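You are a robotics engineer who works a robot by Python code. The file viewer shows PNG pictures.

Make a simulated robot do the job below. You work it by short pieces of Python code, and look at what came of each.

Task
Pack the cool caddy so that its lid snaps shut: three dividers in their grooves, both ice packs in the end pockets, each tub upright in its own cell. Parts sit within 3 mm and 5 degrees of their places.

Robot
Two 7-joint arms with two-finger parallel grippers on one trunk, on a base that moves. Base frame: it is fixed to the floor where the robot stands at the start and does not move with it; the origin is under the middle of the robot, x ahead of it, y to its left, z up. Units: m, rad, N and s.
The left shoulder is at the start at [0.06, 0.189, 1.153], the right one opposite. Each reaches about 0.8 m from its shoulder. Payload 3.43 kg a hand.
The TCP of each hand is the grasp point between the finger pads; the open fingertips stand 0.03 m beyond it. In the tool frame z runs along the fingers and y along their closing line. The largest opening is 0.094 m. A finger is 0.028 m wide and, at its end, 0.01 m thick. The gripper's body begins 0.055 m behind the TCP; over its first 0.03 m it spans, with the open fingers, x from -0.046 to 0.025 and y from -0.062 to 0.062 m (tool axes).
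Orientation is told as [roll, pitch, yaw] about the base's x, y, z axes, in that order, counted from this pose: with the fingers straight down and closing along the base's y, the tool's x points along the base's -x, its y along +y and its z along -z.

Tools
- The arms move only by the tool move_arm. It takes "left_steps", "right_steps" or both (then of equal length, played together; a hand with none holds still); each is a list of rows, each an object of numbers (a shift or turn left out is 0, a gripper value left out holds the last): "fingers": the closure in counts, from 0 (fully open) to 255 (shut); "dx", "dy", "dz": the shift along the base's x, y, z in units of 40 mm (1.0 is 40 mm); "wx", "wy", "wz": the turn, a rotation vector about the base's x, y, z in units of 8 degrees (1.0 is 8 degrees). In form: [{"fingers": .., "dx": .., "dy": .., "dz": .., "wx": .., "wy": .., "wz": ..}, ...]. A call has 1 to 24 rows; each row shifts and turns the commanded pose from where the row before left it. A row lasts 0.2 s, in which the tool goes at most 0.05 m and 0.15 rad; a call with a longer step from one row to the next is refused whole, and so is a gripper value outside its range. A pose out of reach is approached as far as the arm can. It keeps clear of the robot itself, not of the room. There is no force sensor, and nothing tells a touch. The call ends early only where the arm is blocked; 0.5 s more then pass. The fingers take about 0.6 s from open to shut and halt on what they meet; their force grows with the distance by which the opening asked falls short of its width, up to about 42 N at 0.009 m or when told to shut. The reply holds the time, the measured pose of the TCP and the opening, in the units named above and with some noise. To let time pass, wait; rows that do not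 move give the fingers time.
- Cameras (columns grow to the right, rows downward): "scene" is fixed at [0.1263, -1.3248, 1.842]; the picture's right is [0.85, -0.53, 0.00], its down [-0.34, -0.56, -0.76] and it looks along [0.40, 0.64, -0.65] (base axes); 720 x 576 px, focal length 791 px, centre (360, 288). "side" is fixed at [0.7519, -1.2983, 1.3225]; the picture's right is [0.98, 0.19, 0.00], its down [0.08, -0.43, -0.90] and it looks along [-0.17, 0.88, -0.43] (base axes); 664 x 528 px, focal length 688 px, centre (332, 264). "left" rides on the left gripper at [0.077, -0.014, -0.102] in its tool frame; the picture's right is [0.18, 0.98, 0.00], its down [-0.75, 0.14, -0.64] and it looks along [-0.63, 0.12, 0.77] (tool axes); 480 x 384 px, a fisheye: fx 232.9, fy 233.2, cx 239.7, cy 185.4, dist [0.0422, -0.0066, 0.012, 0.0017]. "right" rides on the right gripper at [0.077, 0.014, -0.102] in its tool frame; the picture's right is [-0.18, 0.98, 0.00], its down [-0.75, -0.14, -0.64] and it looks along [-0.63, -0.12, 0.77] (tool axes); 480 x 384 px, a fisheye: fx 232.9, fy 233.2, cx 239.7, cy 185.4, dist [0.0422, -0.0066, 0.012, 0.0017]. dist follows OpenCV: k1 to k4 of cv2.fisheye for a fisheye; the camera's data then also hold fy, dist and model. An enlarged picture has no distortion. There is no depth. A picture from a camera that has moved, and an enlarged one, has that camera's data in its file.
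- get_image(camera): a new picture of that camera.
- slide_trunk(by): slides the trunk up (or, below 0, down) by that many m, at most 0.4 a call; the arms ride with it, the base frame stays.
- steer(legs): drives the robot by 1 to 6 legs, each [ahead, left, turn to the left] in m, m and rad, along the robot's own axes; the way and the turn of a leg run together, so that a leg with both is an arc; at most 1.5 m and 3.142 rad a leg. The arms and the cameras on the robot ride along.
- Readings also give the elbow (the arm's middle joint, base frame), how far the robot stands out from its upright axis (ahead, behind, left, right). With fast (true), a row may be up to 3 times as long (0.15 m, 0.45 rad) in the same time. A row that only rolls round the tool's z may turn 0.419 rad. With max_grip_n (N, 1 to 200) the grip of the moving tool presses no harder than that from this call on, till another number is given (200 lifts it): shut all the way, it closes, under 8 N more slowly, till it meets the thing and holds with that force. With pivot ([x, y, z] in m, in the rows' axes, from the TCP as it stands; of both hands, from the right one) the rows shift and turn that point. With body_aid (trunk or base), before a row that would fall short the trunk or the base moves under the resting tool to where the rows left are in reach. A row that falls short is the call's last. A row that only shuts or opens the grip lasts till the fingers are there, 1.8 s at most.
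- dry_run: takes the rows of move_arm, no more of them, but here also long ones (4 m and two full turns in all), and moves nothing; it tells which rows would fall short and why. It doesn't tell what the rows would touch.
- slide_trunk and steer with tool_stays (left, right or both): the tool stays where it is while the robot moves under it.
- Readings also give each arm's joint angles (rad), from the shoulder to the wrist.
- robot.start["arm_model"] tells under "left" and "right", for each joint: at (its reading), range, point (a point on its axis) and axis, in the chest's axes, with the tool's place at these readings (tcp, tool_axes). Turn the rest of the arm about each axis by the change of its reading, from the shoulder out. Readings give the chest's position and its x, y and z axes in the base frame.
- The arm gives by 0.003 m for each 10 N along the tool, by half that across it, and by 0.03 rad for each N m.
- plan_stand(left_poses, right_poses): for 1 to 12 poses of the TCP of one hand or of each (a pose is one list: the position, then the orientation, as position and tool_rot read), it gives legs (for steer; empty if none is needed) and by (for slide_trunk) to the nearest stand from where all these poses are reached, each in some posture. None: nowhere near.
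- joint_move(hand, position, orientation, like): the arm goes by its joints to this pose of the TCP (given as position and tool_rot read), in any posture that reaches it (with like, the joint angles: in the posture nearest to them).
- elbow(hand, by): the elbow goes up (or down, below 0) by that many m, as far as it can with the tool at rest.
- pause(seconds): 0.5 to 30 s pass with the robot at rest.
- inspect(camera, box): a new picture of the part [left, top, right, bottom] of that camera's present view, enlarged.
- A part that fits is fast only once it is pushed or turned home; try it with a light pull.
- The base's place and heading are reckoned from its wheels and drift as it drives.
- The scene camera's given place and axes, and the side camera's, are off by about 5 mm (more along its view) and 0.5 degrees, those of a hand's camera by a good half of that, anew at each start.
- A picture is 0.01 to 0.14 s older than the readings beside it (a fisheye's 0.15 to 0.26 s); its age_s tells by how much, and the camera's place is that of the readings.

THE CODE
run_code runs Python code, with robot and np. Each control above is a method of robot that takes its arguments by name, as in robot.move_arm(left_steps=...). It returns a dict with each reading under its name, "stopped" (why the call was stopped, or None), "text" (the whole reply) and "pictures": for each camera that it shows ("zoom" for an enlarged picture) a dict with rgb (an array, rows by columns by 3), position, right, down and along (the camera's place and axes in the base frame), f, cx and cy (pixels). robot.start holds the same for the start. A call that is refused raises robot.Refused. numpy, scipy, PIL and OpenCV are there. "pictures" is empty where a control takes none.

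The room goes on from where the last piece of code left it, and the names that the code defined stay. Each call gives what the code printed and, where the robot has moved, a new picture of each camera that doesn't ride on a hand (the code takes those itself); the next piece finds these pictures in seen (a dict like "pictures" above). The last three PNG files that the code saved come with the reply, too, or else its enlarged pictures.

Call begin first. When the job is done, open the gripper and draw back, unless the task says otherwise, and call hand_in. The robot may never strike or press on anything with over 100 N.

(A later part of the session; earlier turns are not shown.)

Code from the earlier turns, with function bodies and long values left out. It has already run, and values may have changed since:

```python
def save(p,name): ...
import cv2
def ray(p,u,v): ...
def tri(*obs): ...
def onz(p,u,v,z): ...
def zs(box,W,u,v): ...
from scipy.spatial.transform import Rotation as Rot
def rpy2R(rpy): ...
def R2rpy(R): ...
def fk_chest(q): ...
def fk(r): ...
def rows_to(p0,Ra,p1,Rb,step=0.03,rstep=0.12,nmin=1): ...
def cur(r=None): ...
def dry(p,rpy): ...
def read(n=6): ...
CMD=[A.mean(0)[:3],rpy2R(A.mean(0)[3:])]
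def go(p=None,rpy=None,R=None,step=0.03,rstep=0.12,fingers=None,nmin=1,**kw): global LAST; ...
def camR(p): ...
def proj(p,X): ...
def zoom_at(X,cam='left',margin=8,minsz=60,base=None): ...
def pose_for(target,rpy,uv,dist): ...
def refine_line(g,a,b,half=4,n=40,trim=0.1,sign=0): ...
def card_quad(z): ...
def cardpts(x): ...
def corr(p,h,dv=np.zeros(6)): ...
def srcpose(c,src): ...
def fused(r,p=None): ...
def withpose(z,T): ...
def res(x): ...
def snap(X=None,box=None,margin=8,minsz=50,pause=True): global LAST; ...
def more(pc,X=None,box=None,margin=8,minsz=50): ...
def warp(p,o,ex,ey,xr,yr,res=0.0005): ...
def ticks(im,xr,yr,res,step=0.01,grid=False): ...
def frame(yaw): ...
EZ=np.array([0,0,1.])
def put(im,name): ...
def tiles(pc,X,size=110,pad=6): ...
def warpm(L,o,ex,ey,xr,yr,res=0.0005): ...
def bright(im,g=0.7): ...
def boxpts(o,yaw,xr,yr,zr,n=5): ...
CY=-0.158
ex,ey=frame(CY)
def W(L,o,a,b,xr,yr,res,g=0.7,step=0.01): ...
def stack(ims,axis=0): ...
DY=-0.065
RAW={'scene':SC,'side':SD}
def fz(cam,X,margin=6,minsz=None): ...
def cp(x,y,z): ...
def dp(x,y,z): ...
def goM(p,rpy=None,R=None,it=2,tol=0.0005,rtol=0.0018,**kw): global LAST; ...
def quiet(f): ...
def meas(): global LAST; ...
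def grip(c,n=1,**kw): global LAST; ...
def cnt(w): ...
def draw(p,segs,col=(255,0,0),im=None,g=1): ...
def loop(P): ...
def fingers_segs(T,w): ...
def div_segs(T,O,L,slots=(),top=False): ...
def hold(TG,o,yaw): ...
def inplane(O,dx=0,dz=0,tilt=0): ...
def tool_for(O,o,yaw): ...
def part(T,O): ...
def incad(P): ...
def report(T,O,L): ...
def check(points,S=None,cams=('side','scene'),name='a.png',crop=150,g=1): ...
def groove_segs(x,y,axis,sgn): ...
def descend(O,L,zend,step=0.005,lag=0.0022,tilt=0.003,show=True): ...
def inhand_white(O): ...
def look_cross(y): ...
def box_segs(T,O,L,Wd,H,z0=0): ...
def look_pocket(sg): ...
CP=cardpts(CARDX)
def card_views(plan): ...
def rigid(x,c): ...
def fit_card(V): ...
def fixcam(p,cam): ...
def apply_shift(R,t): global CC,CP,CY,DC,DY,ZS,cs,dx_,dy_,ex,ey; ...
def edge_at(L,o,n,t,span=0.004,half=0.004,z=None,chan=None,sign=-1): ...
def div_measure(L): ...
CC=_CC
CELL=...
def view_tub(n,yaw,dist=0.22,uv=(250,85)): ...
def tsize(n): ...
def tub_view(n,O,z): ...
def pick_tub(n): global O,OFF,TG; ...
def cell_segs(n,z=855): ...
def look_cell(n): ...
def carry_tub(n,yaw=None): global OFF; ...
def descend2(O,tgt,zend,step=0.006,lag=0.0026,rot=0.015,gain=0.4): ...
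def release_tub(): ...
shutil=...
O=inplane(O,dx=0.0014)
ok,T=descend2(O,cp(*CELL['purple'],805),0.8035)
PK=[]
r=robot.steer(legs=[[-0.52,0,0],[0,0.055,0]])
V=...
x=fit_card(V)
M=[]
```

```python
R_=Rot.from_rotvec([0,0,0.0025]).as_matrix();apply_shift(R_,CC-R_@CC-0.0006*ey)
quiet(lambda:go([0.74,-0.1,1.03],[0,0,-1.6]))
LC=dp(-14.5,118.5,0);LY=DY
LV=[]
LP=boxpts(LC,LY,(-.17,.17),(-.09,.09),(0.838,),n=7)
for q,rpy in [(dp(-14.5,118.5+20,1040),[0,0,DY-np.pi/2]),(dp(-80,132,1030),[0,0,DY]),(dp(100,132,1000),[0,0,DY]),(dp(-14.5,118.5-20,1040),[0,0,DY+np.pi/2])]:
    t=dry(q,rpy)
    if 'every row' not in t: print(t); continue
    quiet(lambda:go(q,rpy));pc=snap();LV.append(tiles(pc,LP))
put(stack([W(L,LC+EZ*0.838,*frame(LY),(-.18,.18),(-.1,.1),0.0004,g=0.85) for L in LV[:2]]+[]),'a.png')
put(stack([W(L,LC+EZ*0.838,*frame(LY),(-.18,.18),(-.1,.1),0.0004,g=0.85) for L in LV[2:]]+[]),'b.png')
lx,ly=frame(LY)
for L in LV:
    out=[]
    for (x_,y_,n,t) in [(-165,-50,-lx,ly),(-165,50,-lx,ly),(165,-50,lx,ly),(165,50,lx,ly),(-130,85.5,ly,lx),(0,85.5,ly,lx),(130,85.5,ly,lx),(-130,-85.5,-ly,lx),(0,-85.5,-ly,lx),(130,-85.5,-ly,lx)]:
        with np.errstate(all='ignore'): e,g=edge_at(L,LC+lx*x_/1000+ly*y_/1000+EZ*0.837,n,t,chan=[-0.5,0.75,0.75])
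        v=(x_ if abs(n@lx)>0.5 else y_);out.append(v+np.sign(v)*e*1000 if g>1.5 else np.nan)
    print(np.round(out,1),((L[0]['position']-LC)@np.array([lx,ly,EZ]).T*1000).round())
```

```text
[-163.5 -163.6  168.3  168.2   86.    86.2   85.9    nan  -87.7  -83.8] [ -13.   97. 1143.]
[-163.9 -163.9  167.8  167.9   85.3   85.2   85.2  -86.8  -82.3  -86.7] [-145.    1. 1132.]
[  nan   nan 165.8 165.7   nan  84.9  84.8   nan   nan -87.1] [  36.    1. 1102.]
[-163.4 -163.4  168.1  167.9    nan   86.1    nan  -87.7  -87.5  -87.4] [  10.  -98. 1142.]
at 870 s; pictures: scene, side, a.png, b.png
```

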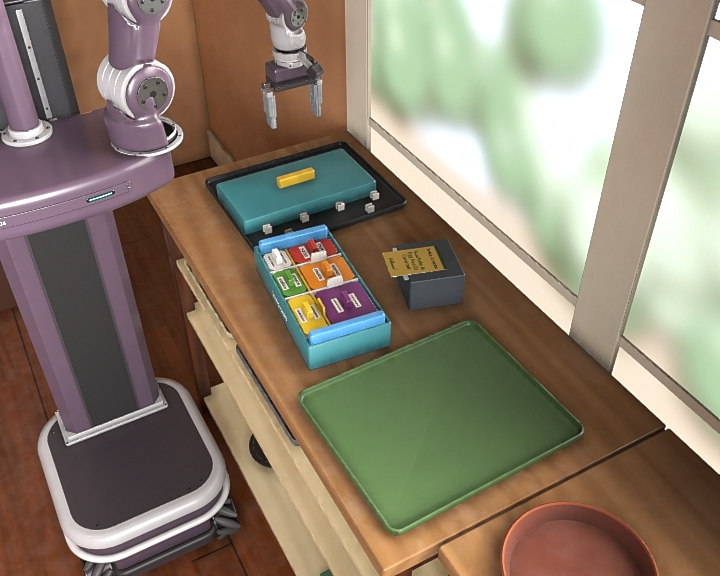

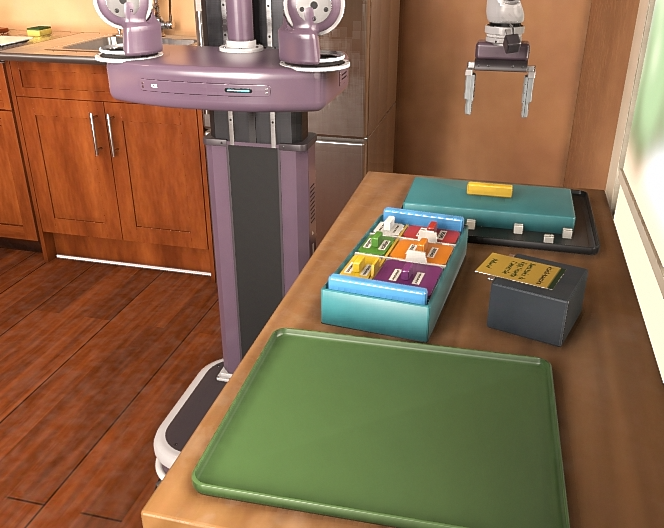

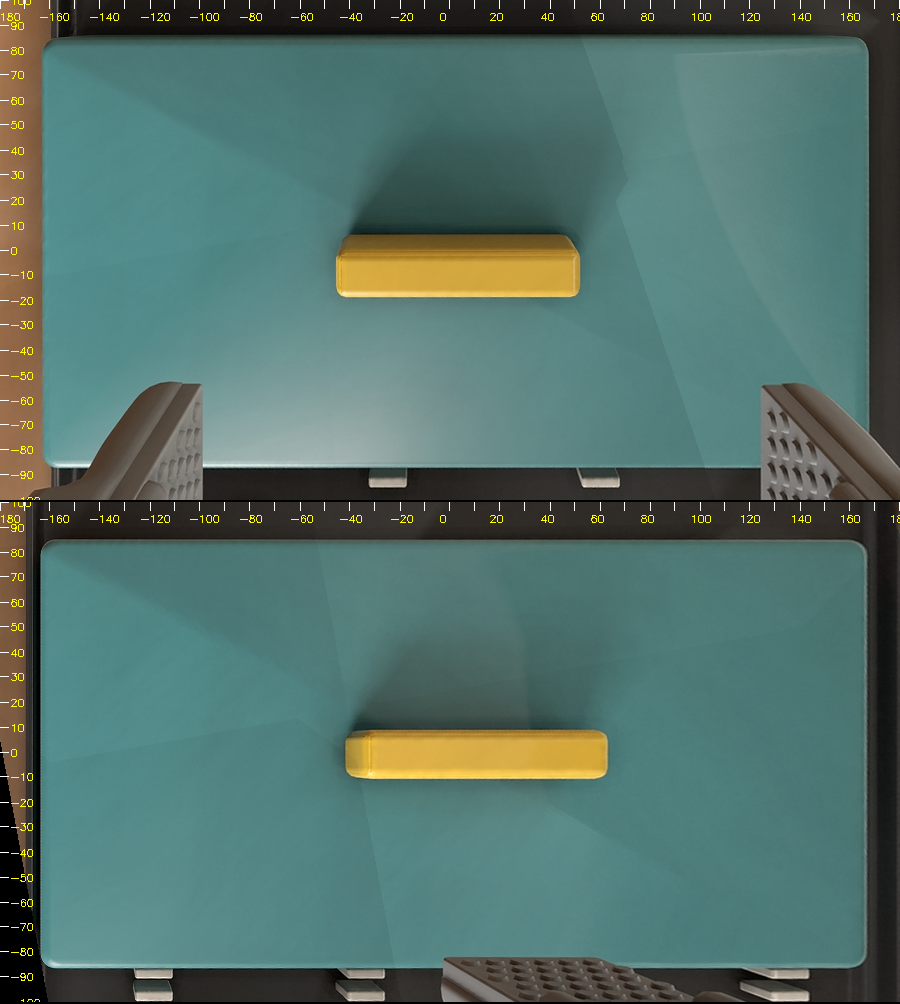

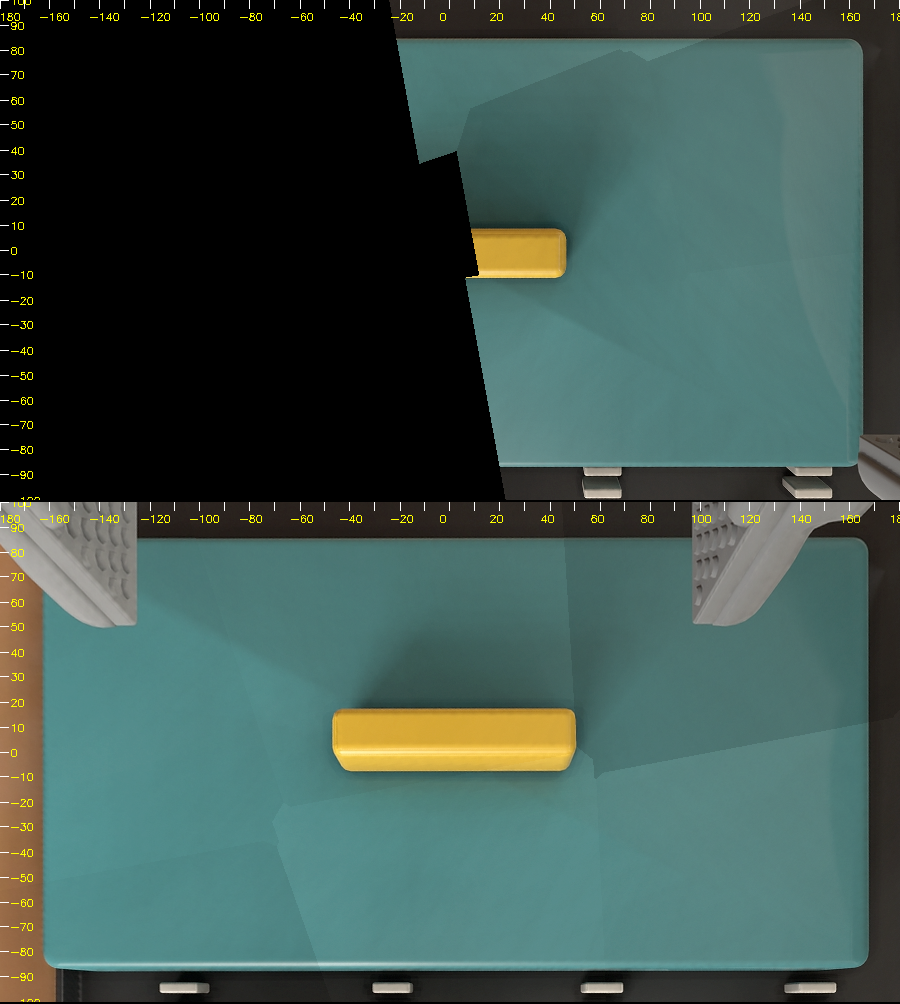

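```python
LC=LC+lx*0.0019-ly*0.0008
quiet(lambda:go(LC+EZ*0.97,[0,0,LY]));grip(cnt(0.04))
OFF=[np.zeros(3),np.zeros(3)]
T=goM(LC+EZ*0.91,[0,0,LY],it=2,rtol=0.003,step=0.015)
T=goM(LC+EZ*0.871,[0,0,LY],it=4,rtol=0.003,step=0.008)
z0=snap(box=[170,0,330,200])
grip(cnt(0.025));grip(255)
TG=meas();print(TG[0],R2rpy(TG[1]))
O=inplane(hold(TG,LC+EZ*0.8052,LY));print(O)
go(CMD[0]+[0,0,0.02],step=0.004)
go(CMD[0]+[0,0,0.03],step=0.01)
def lid_views(z,name='a.png'):
    o,R=part(z['T'],O);ims=[]
    for cam in ['side','scene']:
        row=[]
        cpos=fixcam(RAW[cam],cam)['position'];sy=np.sign((cpos-o)@R[:,1])
        L=[fz(cam,[o+R@[s*.125,sy*.086,-.01],o+R@[s*.18,sy*.086,.045],o+R@[s*.18,sy*.086,-.01]]) for s in (-1,1)]+[fz(cam,[o+R@[-.12,sy*.086,0],o+R@[.12,sy*.086,.03]])]
        ims.append(W(L,o+R[:,1]*sy*0.086,R[:,0],R[:,2],(-.18,.18),(-.012,.045),0.00025,g=1))
    put(stack(ims),name)
z1=snap(box=[170,0,330,200]);lid_views(z1)
o,R=part(z1['T'],O);L=tiles(z1['raw'],[o+R@[x_,y_,.033] for x_ in (-.09,0,.05) for y_ in (-.09,.09)])
put(W(L,o+R[:,2]*0.032,R[:,0],R[:,1],(-.11,.07),(-.1,.1),0.00025,g=0.85),'b.png')
```

```text
width 0.0403 None
M [0.8096 0.0613 0.9103] [-0.0009  0.0007 -0.0631] err mm [-0.2 -0.2  0.3] mrad [-0.8  0.7  3. ] k 2 w 0.0403
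M [0.8098 0.0618 0.8713] [-0.0009  0.0021 -0.0641] err mm [0.  0.3 0.3] mrad [-0.8  2.1  1.9] k 4 w 0.0403
width 0.0257 None
width 0.0177 None
[0.8094 0.0613 0.8713] [-0.0047 -0.0042 -0.0646]
(array([-0.0001,  0.    ,  0.0661]), array([[-1.    ,  0.    , -0.0042],
       [ 0.    ,  1.    ,  0.    ],
       [ 0.0042,  0.    , -1.    ]]))
at [0.8111 0.0622 0.8899] [-0.0025 -0.0024 -0.0649] err mm [-0.8 -0.8  1.4] mrad [-3. -3.  1.] w 0.0177
at [0.8111 0.0622 0.9199] [-0.0025 -0.0024 -0.0649] err mm [-1.4 -0.7  2.3] mrad [-3. -1.  1.] w 0.0177
at 890 s; pictures: scene, side, a.png, b.png
```

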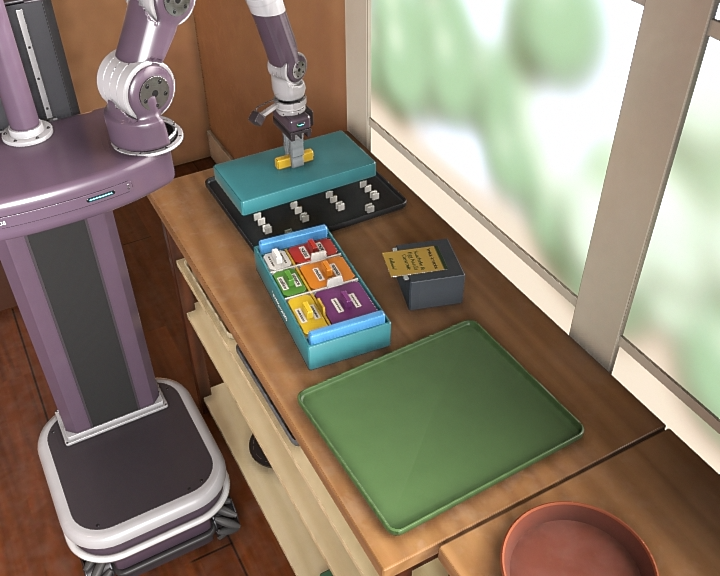

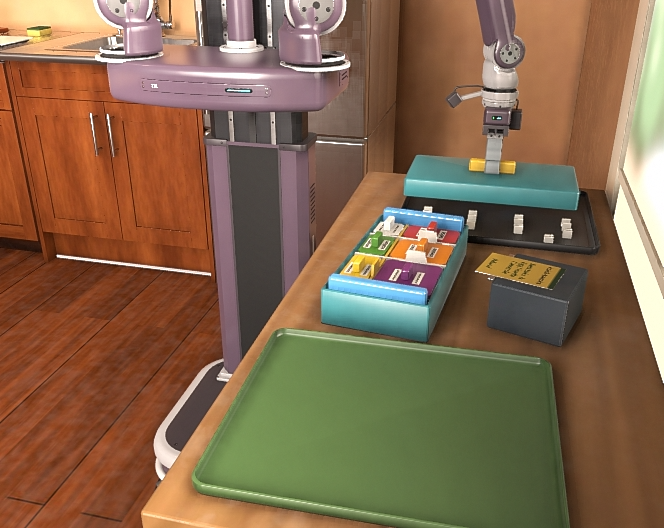

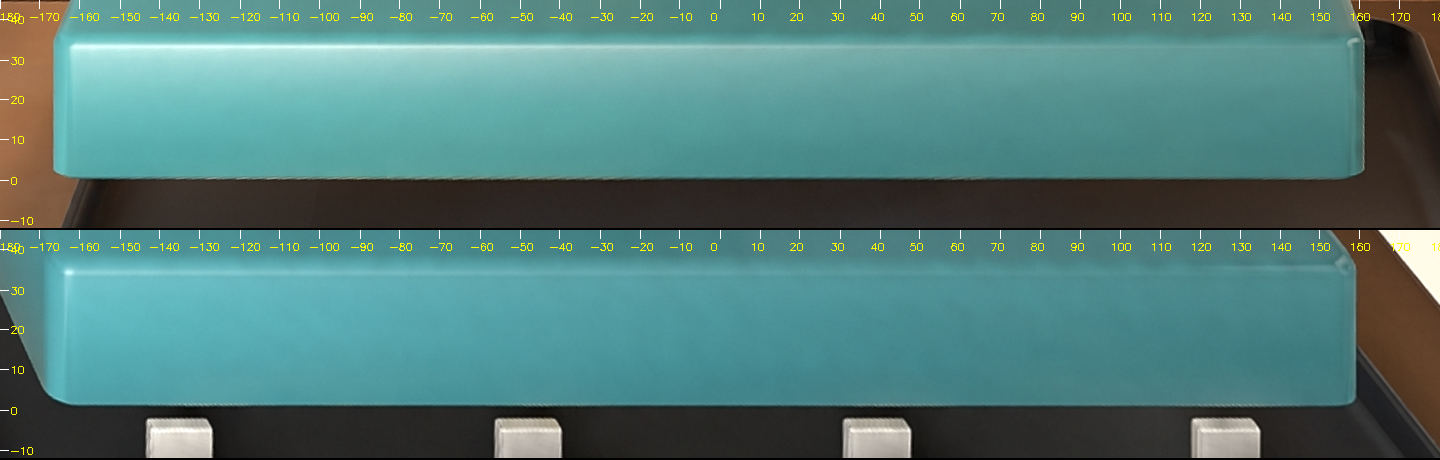

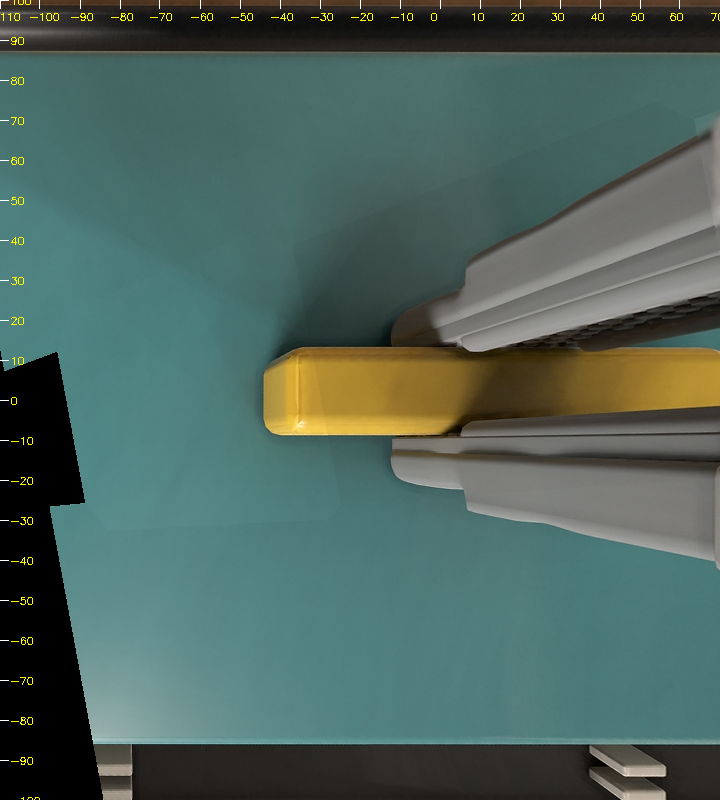

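```python
quiet(lambda:go(CMD[0]+[0,0,0.06],step=0.015))
p_,R_=tool_for(O,cp(0,0,915),CY-np.pi/2)
quiet(lambda:go([0.76,-0.12,0.981],[0,0,-0.8],step=0.015,rstep=0.06))
go(p_,R=R_,step=0.015,rstep=0.06)
OFF=[np.zeros(3),np.zeros(3)]
p_,R_=tool_for(O,cp(0,0,882),CY-np.pi/2)
T=goM(p_,R=R_,it=4,rtol=0.002,step=0.008)
def lid_report(T):
    o,R=part(T,O);print('lid',incad(o).round(1),'corners z',[round((o+R@[a*.164,b*.085,0])[2]*1000,1) for a,b in [(-1,-1),(-1,1),(1,-1),(1,1)]],'yaw mrad %.1f'%(1000*(np.arctan2(R[1,0],R[0,0])-(CY-np.pi/2))))
def look_lid():
    T=meas();lid_report(T)
    S=box_segs(T,O,0.328,0.17,0.0355);S2=box_segs((cp(0,0,801),Rot.from_rotvec([0,0,CY]).as_matrix()),(np.zeros(3),np.eye(3)),0.161,0.32,0.059)
    rows=[]
    for cam,pts in [('side',[(-82,-162),(82,-162),(82,162)]),('scene',[(-82,162),(-82,-162),(82,-162)])]:
        row=[]
        for x_,y_ in pts:
            X=cp(x_,y_,862);z=fz(cam,[X]);u,v=proj(z,X)[0].astype(int)
            im=draw(z,S2,col=(255,0,255),im=draw(z,S));im=np.pad(im,((200,200),(200,200),(0,0)))
            row.append(cv2.resize(im[v+200-130:v+200+130,u+200-130:u+200+130],None,fx=2,fy=2,interpolation=cv2.INTER_CUBIC))
        rows.append(stack(row,1))
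    put(stack(rows),'a.png')
look_lid()
```

```text
at [ 0.6633 -0.2931  0.9811] [ 0.     -0.0042 -1.7299] err mm [-2.3 -0.2  0.4] mrad [-2.  2. -0.] w 0.0177
M [ 0.6631 -0.2936  0.9477] [ 0.004  -0.0007 -1.7352] err mm [-0.3 -0.5 -0.4] mrad [ 2.9 -4.6 -5.4] k 4 w 0.0177
lid [  0.1  -0.3 881.6] corners z [np.float64(881.8), np.float64(882.5), np.float64(880.7), np.float64(881.4)] yaw mrad -5.3
at 905 s; pictures: scene, side, a.png
```

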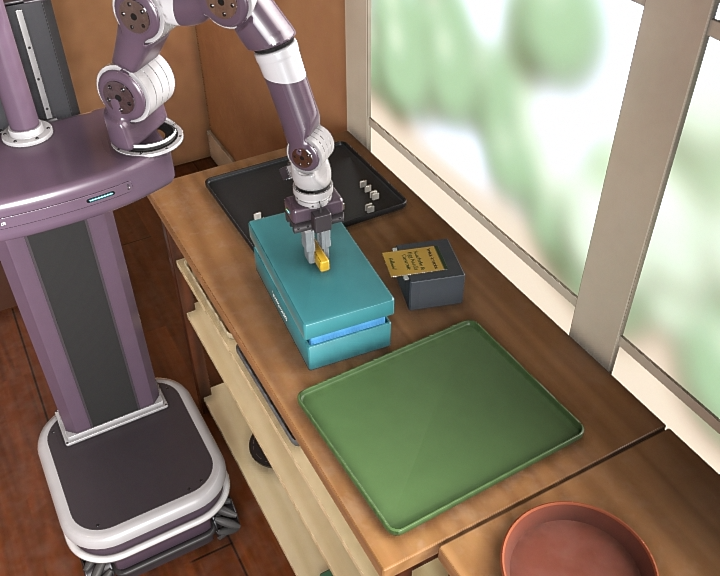

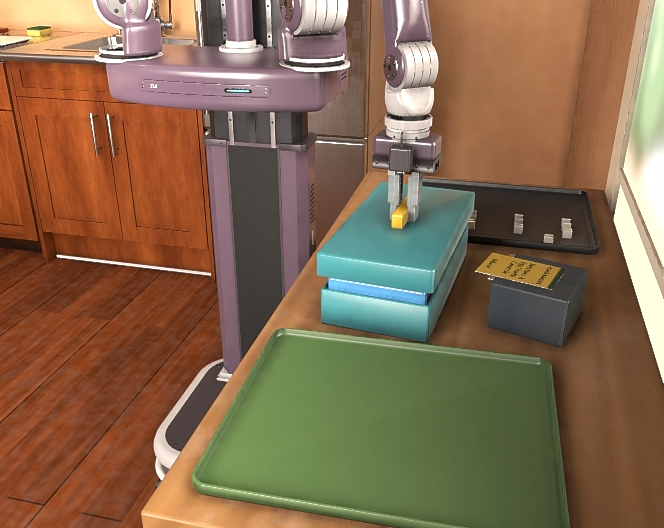

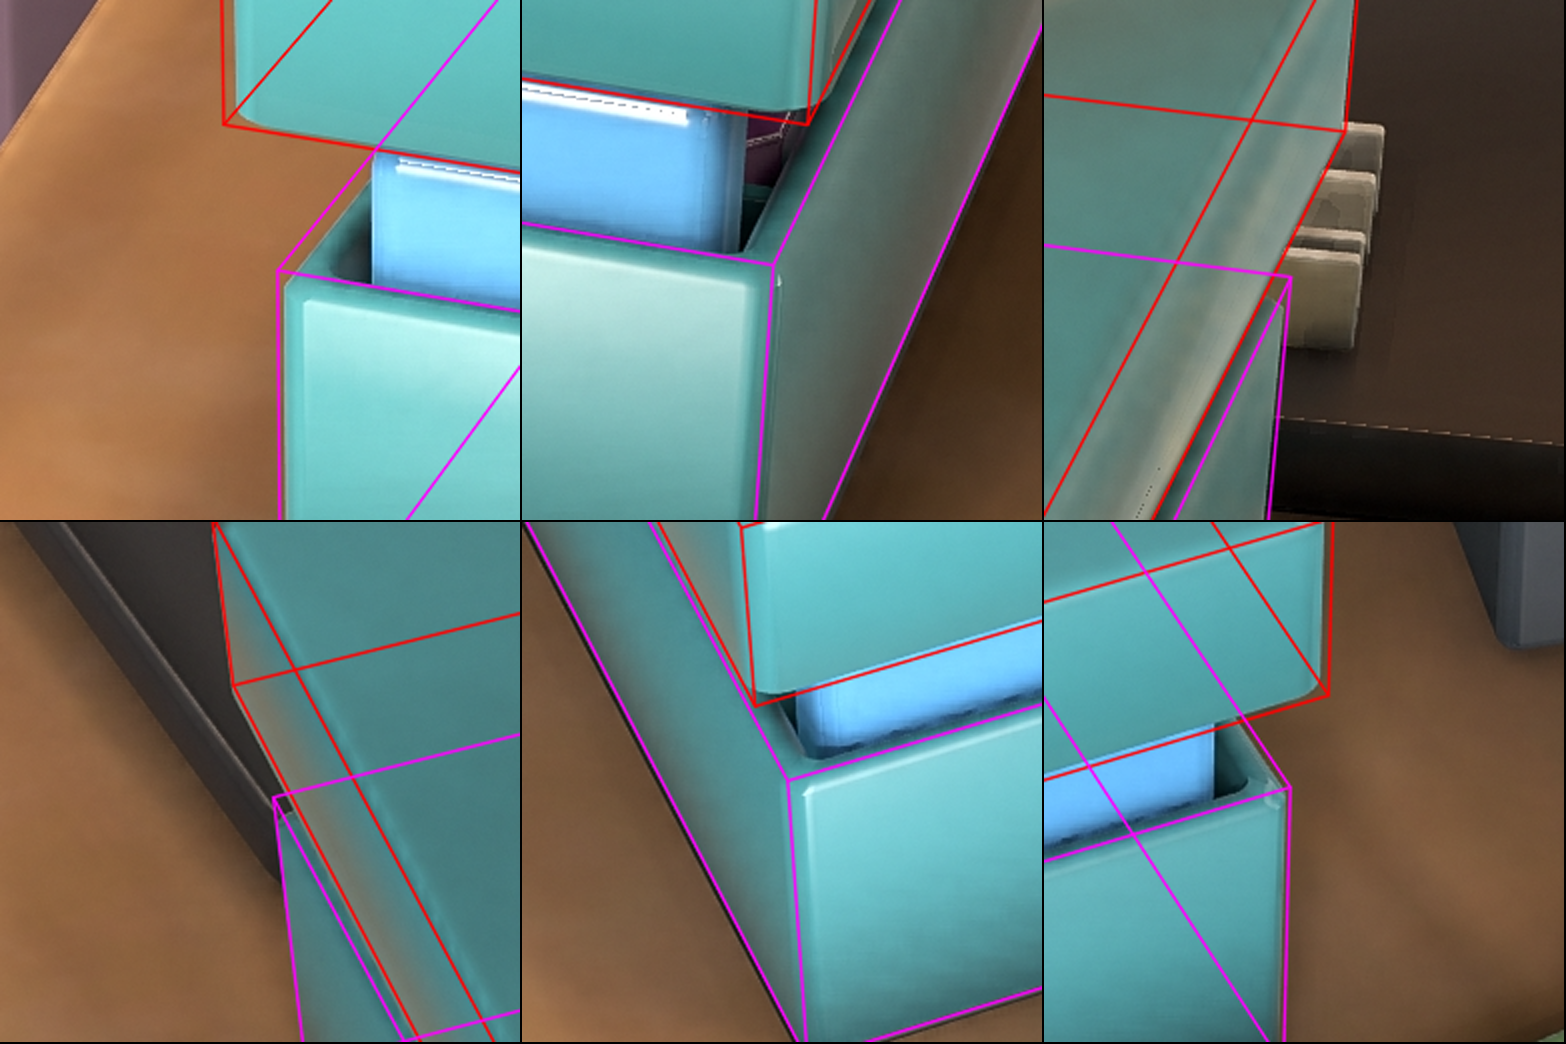

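```python
def servo(p,R,n=8,tol=0.0004,rtol=0.002,gain=0.5):
    for k in range(n+1):
        T=meas();e=T[0]-p;w=Rot.from_matrix(T[1]@R.T).as_rotvec()
        if k==n or (np.abs(e).max()<tol and np.abs(w).max()<rtol): break
        w2=np.where(np.abs(w)>rtol*0.7,np.clip(w*gain,-0.002,0.002),0)
        quiet(lambda:go(CMD[0]-gain*e,R=Rot.from_rotvec(-w2).as_matrix()@CMD[1],step=0.004))
    print('servo k',k,'err',(e*1000).round(1),(w*1000).round(1));return T
quiet(lambda:go(CMD[0]+[0,0,-0.017],step=0.004))
p_,R_=tool_for(O,cp(0,0,864.5),CY-np.pi/2)
T=servo(p_,R_,n=10)
def sil(cam,x_,y_,zs,zoom=None):
    """outward offset (mm) of the upright silhouette from the sharp corner x_,y_ at heights zs"""
    z=zoom or fz(cam,[cp(x_,y_,855)]);v=cp(x_,y_,0)-z['position'];v[2]=0;v/=np.linalg.norm(v)
    n=np.array([v[1],-v[0],0]);n*=np.sign(n@(cp(x_,y_,0)-CC))
    e,g=edge_at([z],cp(x_,y_,zs),n,EZ,span=0.006,half=0.004,chan=[-1,0.5,0.5])
    return e*1000,g,np.array([n@ex,n@ey]),z
def lid_meas(zb):
    rows=[]
    for cam,sx,sy in [('side',-1,-1),('side',1,1),('scene',-1,1),('scene',1,-1)]:
        a=sil(cam,sx*80.5,sy*160,830 if not (cam=='scene' and sy>0) else 828);b=sil(cam,sx*85,sy*164,zb+17,a[3])
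        print(cam,sx,sy,'caddy %.2f (%.1f) lid %.2f (%.1f) diff %.2f'%(a[0],a[1],b[0],b[1],b[0]-a[0]),a[2].round(2));rows.append((a[2],np.array([sx*85,sy*164]),b[0]-a[0]))
    A=np.array([[n[0],n[1],(-r[1]*n[0]+r[0]*n[1])/1000,1] for n,r,d in rows]);d=np.array([r[2] for r in rows])
    print('dx,dy mm, yaw mrad, size',np.linalg.solve(A,d).round(2))
    for cam in ['side','scene']:
        z=fz(cam,[cp(-40,-162,860),cp(40,-162,860)])
        print(cam,'lid bottom edge',[round(zb-1000*edge_at([z],cp(x_,-164,zb),-EZ,ex,half=0.003,chan=[0,1,0],sign=s)[0],2) for x_ in (-40,40) for s in (-1,)])
lid_meas(864.5);look_lid()
```

```text
servo k 2 err [-0.2  0.1 -0.2] [ 1.4 -1.3 -1. ]
side -1 -1 caddy -0.81 (14.9) lid -1.44 (20.6) diff -0.64 [-0.93 -0.36]
side 1 1 caddy -0.57 (2.7) lid -0.61 (4.2) diff -0.05 [0.99 0.13]
scene -1 1 caddy 0.10 (7.1) lid 0.06 (1.8) diff -0.04 [-0.97  0.23]
scene 1 -1 caddy -0.77 (8.7) lid -1.24 (12.0) diff -0.47 [ 0.9  -0.44]
dx,dy mm, yaw mrad, size [ 0.09  0.88  0.32 -0.2 ]
side lid bottom edge [np.float64(864.4), np.float64(864.77)]
scene lid bottom edge [np.float64(864.58), np.float64(864.9)]
lid [ -0.1   0.1 864.3] corners z [np.float64(864.4), np.float64(864.6), np.float64(863.9), np.float64(864.1)] yaw mrad -1.0
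at 909 s; pictures: scene, side, a.png
```

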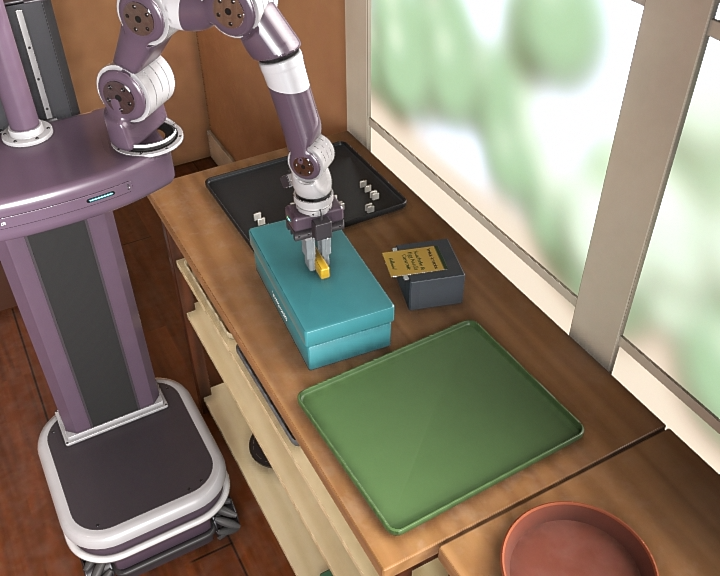

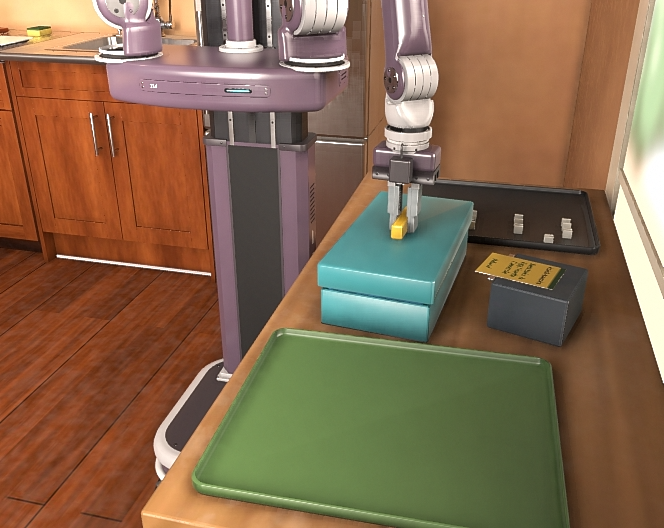

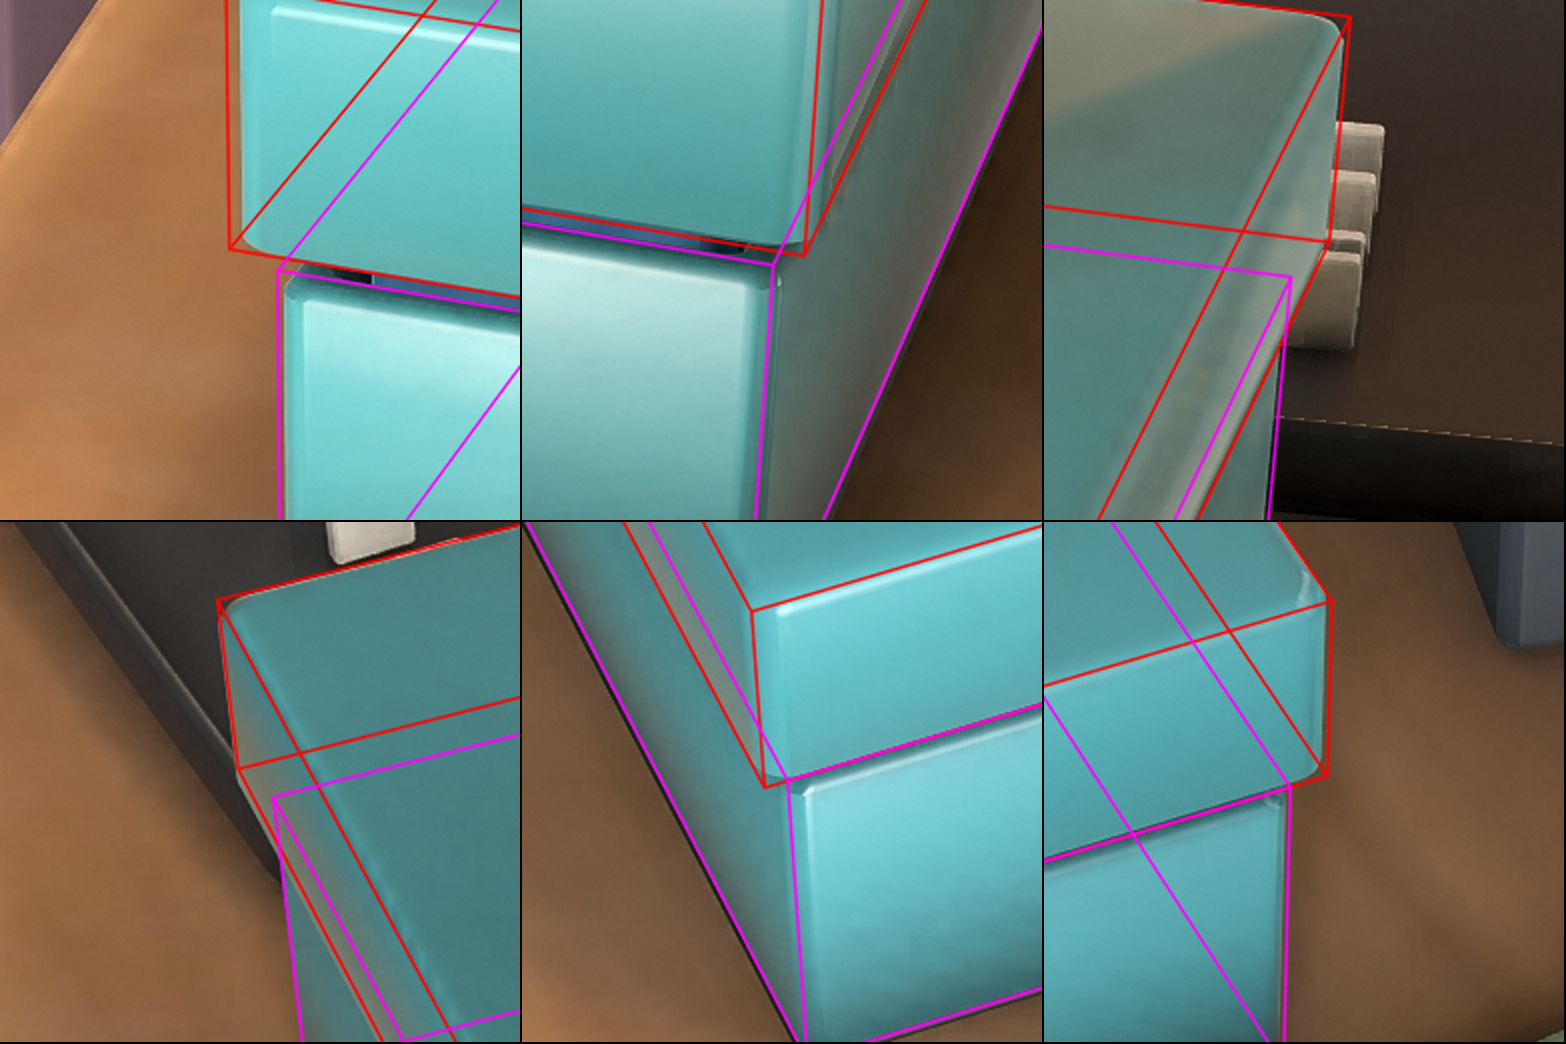

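```python
quiet(lambda:go(CMD[0]-ey*0.0003))
T=meas();o,R=part(T,O);Z0=o[2]-CMD[0][2]
def lid_step(dz):
    quiet(lambda:go(CMD[0]+[0,0,dz],step=0.002));T=meas();o,R=part(T,O);lg=o[2]-CMD[0][2]-Z0
    print('lid',incad(o).round(1),'lag %.1f'%(lg*1000),'tilt',(R[2,:2]*1000).round(1),'yaw %.1f'%(1000*(np.arctan2(R[1,0],R[0,0])-(CY-np.pi/2))));return lg,R[2,:2],o[2]
for i in range(14):
    lg,tl,zz=lid_step(-0.002)
    if lg>0.003 or np.abs(tl).max()>0.012: break
look_lid()
```

```text
lid [  0.8   0.3 862.2] lag -0.0 tilt [-1.7  1.2] yaw -0.5
lid [  0.5   0.  860.3] lag 0.1 tilt [-1.1  1.9] yaw -0.8
lid [  0.7   0.2 859. ] lag 0.7 tilt [-1.   1.9] yaw -0.1
lid [  0.6   0.7 856.5] lag 0.3 tilt [-1.7  1.1] yaw 0.3
lid [  0.7  -0.7 854.5] lag 0.2 tilt [-0.7  1.5] yaw -0.9
lid [  0.4  -0.3 852.3] lag 0.0 tilt [0.4 1.8] yaw -1.0
lid [ -0.4  -0.7 851. ] lag 0.7 tilt [-0.2  1.5] yaw -1.2
lid [ -0.4  -1.1 850.9] lag 2.6 tilt [1.3 1.8] yaw -1.3
lid [ -0.9  -0.7 850.7] lag 4.4 tilt [0.3 1.4] yaw -1.2
lid [ -0.9  -0.7 850.7] corners z [np.float64(850.5), np.float64(850.7), np.float64(850.6), np.float64(850.8)] yaw mrad -1.1
at 921 s; pictures: scene, side, a.png
```

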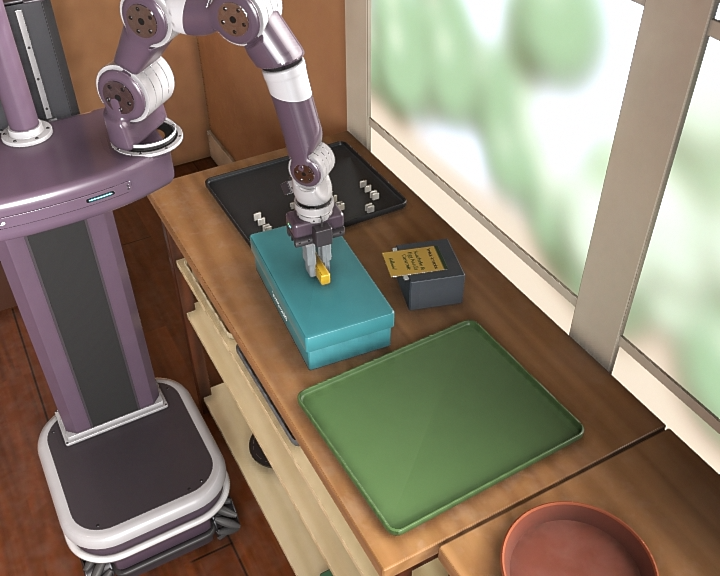

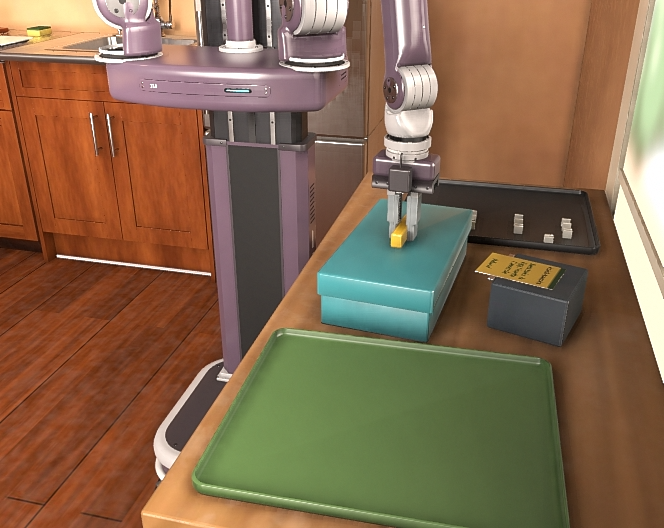

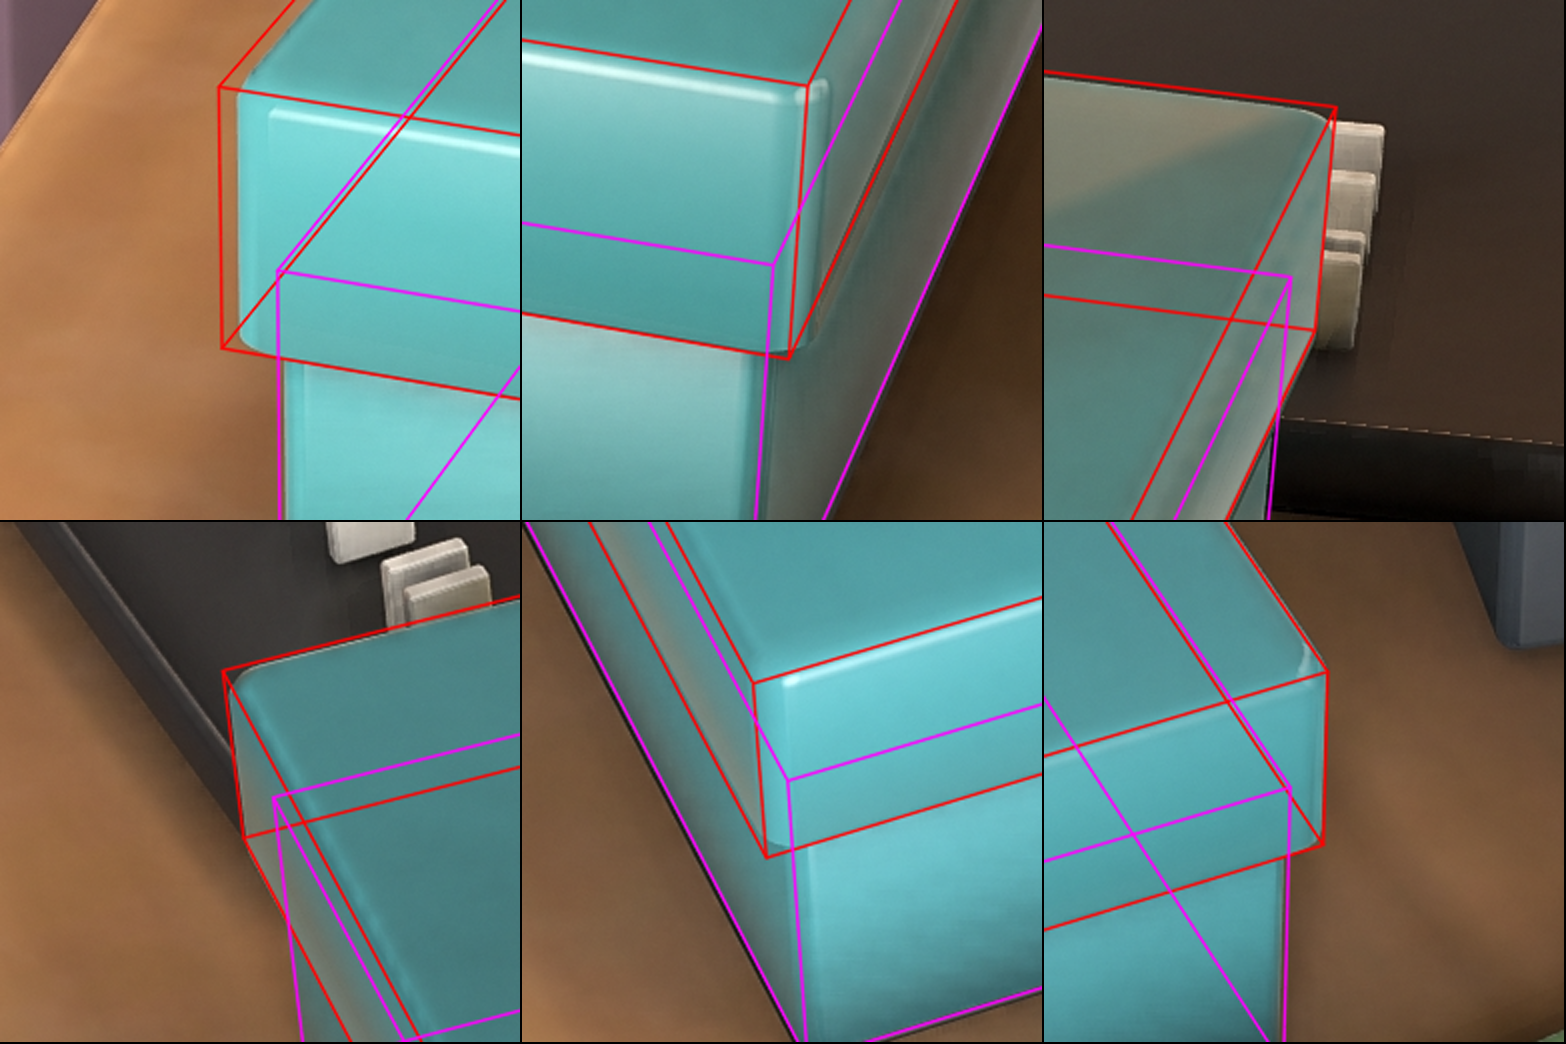

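```python
def lid_edge(guess):
    z=fz('side',[cp(-40,-162,850),cp(40,-162,850)])
    return np.mean([guess-1000*edge_at([z],cp(x_,-164,guess),-EZ,ex,half=0.007,chan=[0,1,0],sign=1)[0] for x_ in (-40,0,40)]),z
e0,z=lid_edge(848);print('edge',e0);ims=[W(z,cp(0,-164,0),ex,EZ,(-.05,.05),(.79,.9),0.0003,g=1)]
for i in range(7):
    lg,tl,zz=lid_step(-0.0015);e,z=lid_edge(848);print('   edge %.2f'%e)
    if lg>0.0135 or np.abs(tl).max()>0.015 or e<e0-1.2: break
ims.append(W(z,cp(0,-164,0),ex,EZ,(-.05,.05),(.79,.9),0.0003,g=1));put(stack(ims,1),'b.png')
look_lid()
```

```text
edge 850.219190073259
lid [  0.2  -0.7 850.8] lag 6.0 tilt [1.9 2.4] yaw -0.7
   edge 850.22
lid [ -0.1  -0.7 850.8] lag 7.6 tilt [1.8 2.8] yaw -1.1
   edge 850.22
lid [  0.3  -0.5 850.6] lag 8.8 tilt [2.9 2.4] yaw -0.4
   edge 850.22
lid [  0.   -0.6 850.4] lag 10.2 tilt [2.2 3.3] yaw -0.7
   edge 850.22
lid [ -0.2  -0.7 850.1] lag 11.3 tilt [3.1 2.6] yaw -0.8
   edge 850.22
lid [ -0.3  -1.1 849.8] lag 12.5 tilt [1.1 1.9] yaw -0.1
   edge 850.22
lid [  0.1  -0.9 849.8] lag 14.1 tilt [-4.3  0.6] yaw -0.1
   edge 850.21
lid [  0.1  -0.8 849.8] corners z [np.float64(850.5), np.float64(850.7), np.float64(849.0), np.float64(849.1)] yaw mrad -0.4
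at 928 s; pictures: scene, side, b.png, a.png
```

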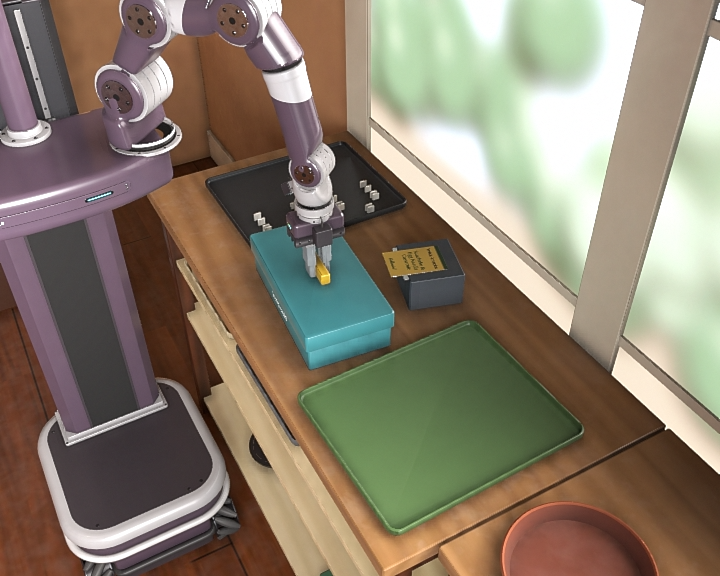

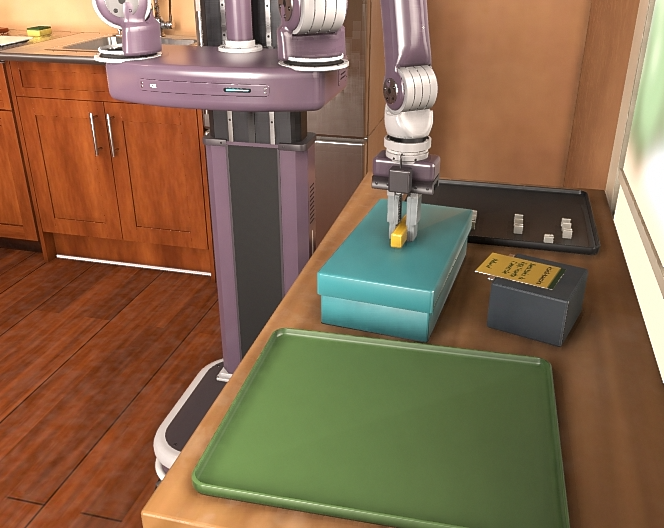

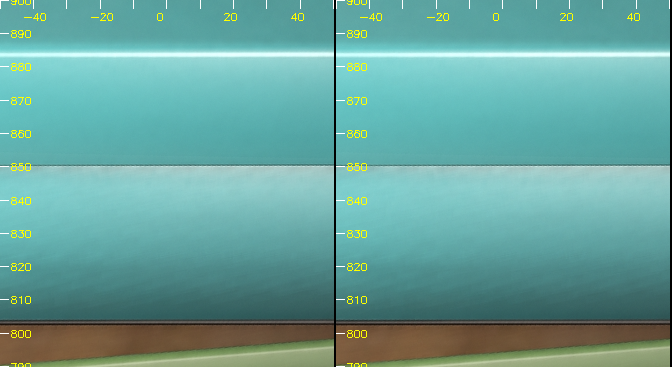

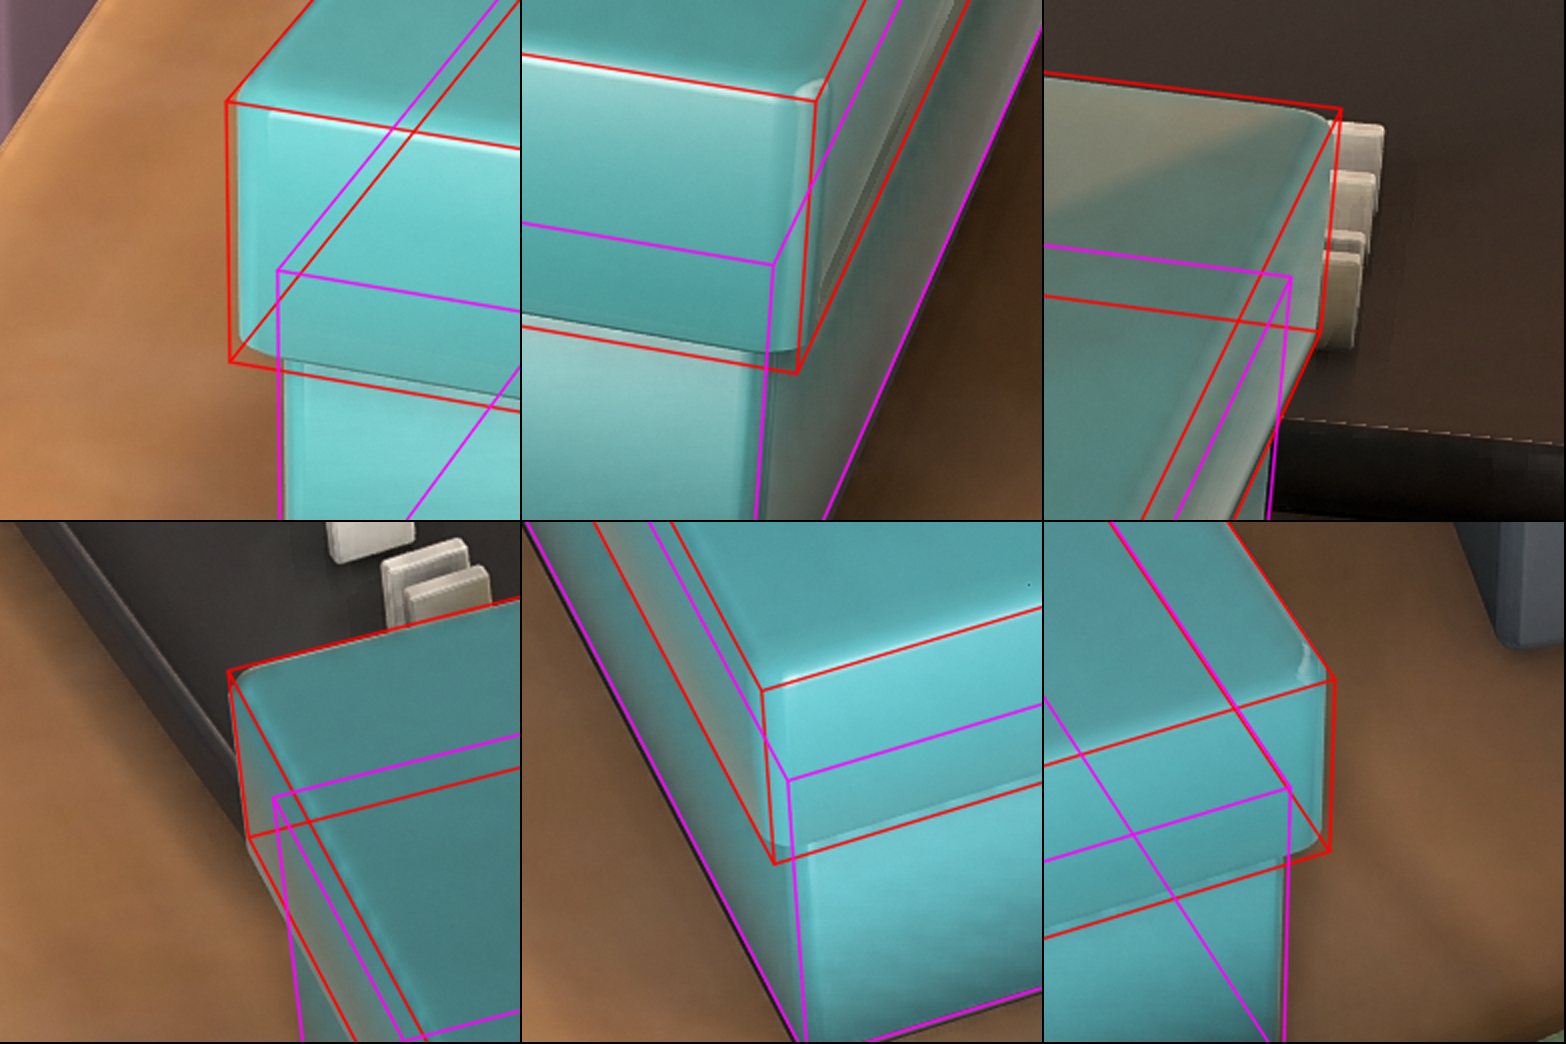

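```python
quiet(lambda:go(CMD[0]+[0,0,0.011],step=0.002))
def base_edge(z): return np.mean([801-1000*edge_at([z],cp(x_,-160,801),-EZ,ex,half=0.006,chan=[0,1,0],sign=-1)[0] for x_ in (-40,0,40)])
for i in range(6):
    lg,tl,zz=lid_step(0.0013);e,z=lid_edge(851);print('   lid edge %.2f caddy foot %.2f'%(e,base_edge(z)))
    if lg<-0.0032 or e>e0+1.0: break
put(W(z,cp(0,-164,0),ex,EZ,(-.05,.05),(.79,.9),0.0003,g=1),'b.png')
```

```text
lid [ -0.2  -0.1 849.8] lag 1.7 tilt [-2.  0.] yaw -0.6
   lid edge 850.24 caddy foot 800.51
lid [  0.2  -0.4 849.9] lag 0.6 tilt [0.3 0.6] yaw -0.2
   lid edge 850.25 caddy foot 800.52
lid [  0.1  -0.2 849.9] lag -0.7 tilt [-0.7  0.2] yaw 0.4
   lid edge 850.25 caddy foot 800.53
lid [  0.5  -0.5 849.4] lag -2.5 tilt [-0.5  0.5] yaw 0.4
   lid edge 850.26 caddy foot 800.54
lid [ -0.2  -0.2 853.9] lag 0.7 tilt [-1.   1.2] yaw 0.8
   lid edge 854.20 caddy foot 800.54
at 935 s; pictures: scene, side, b.png
```

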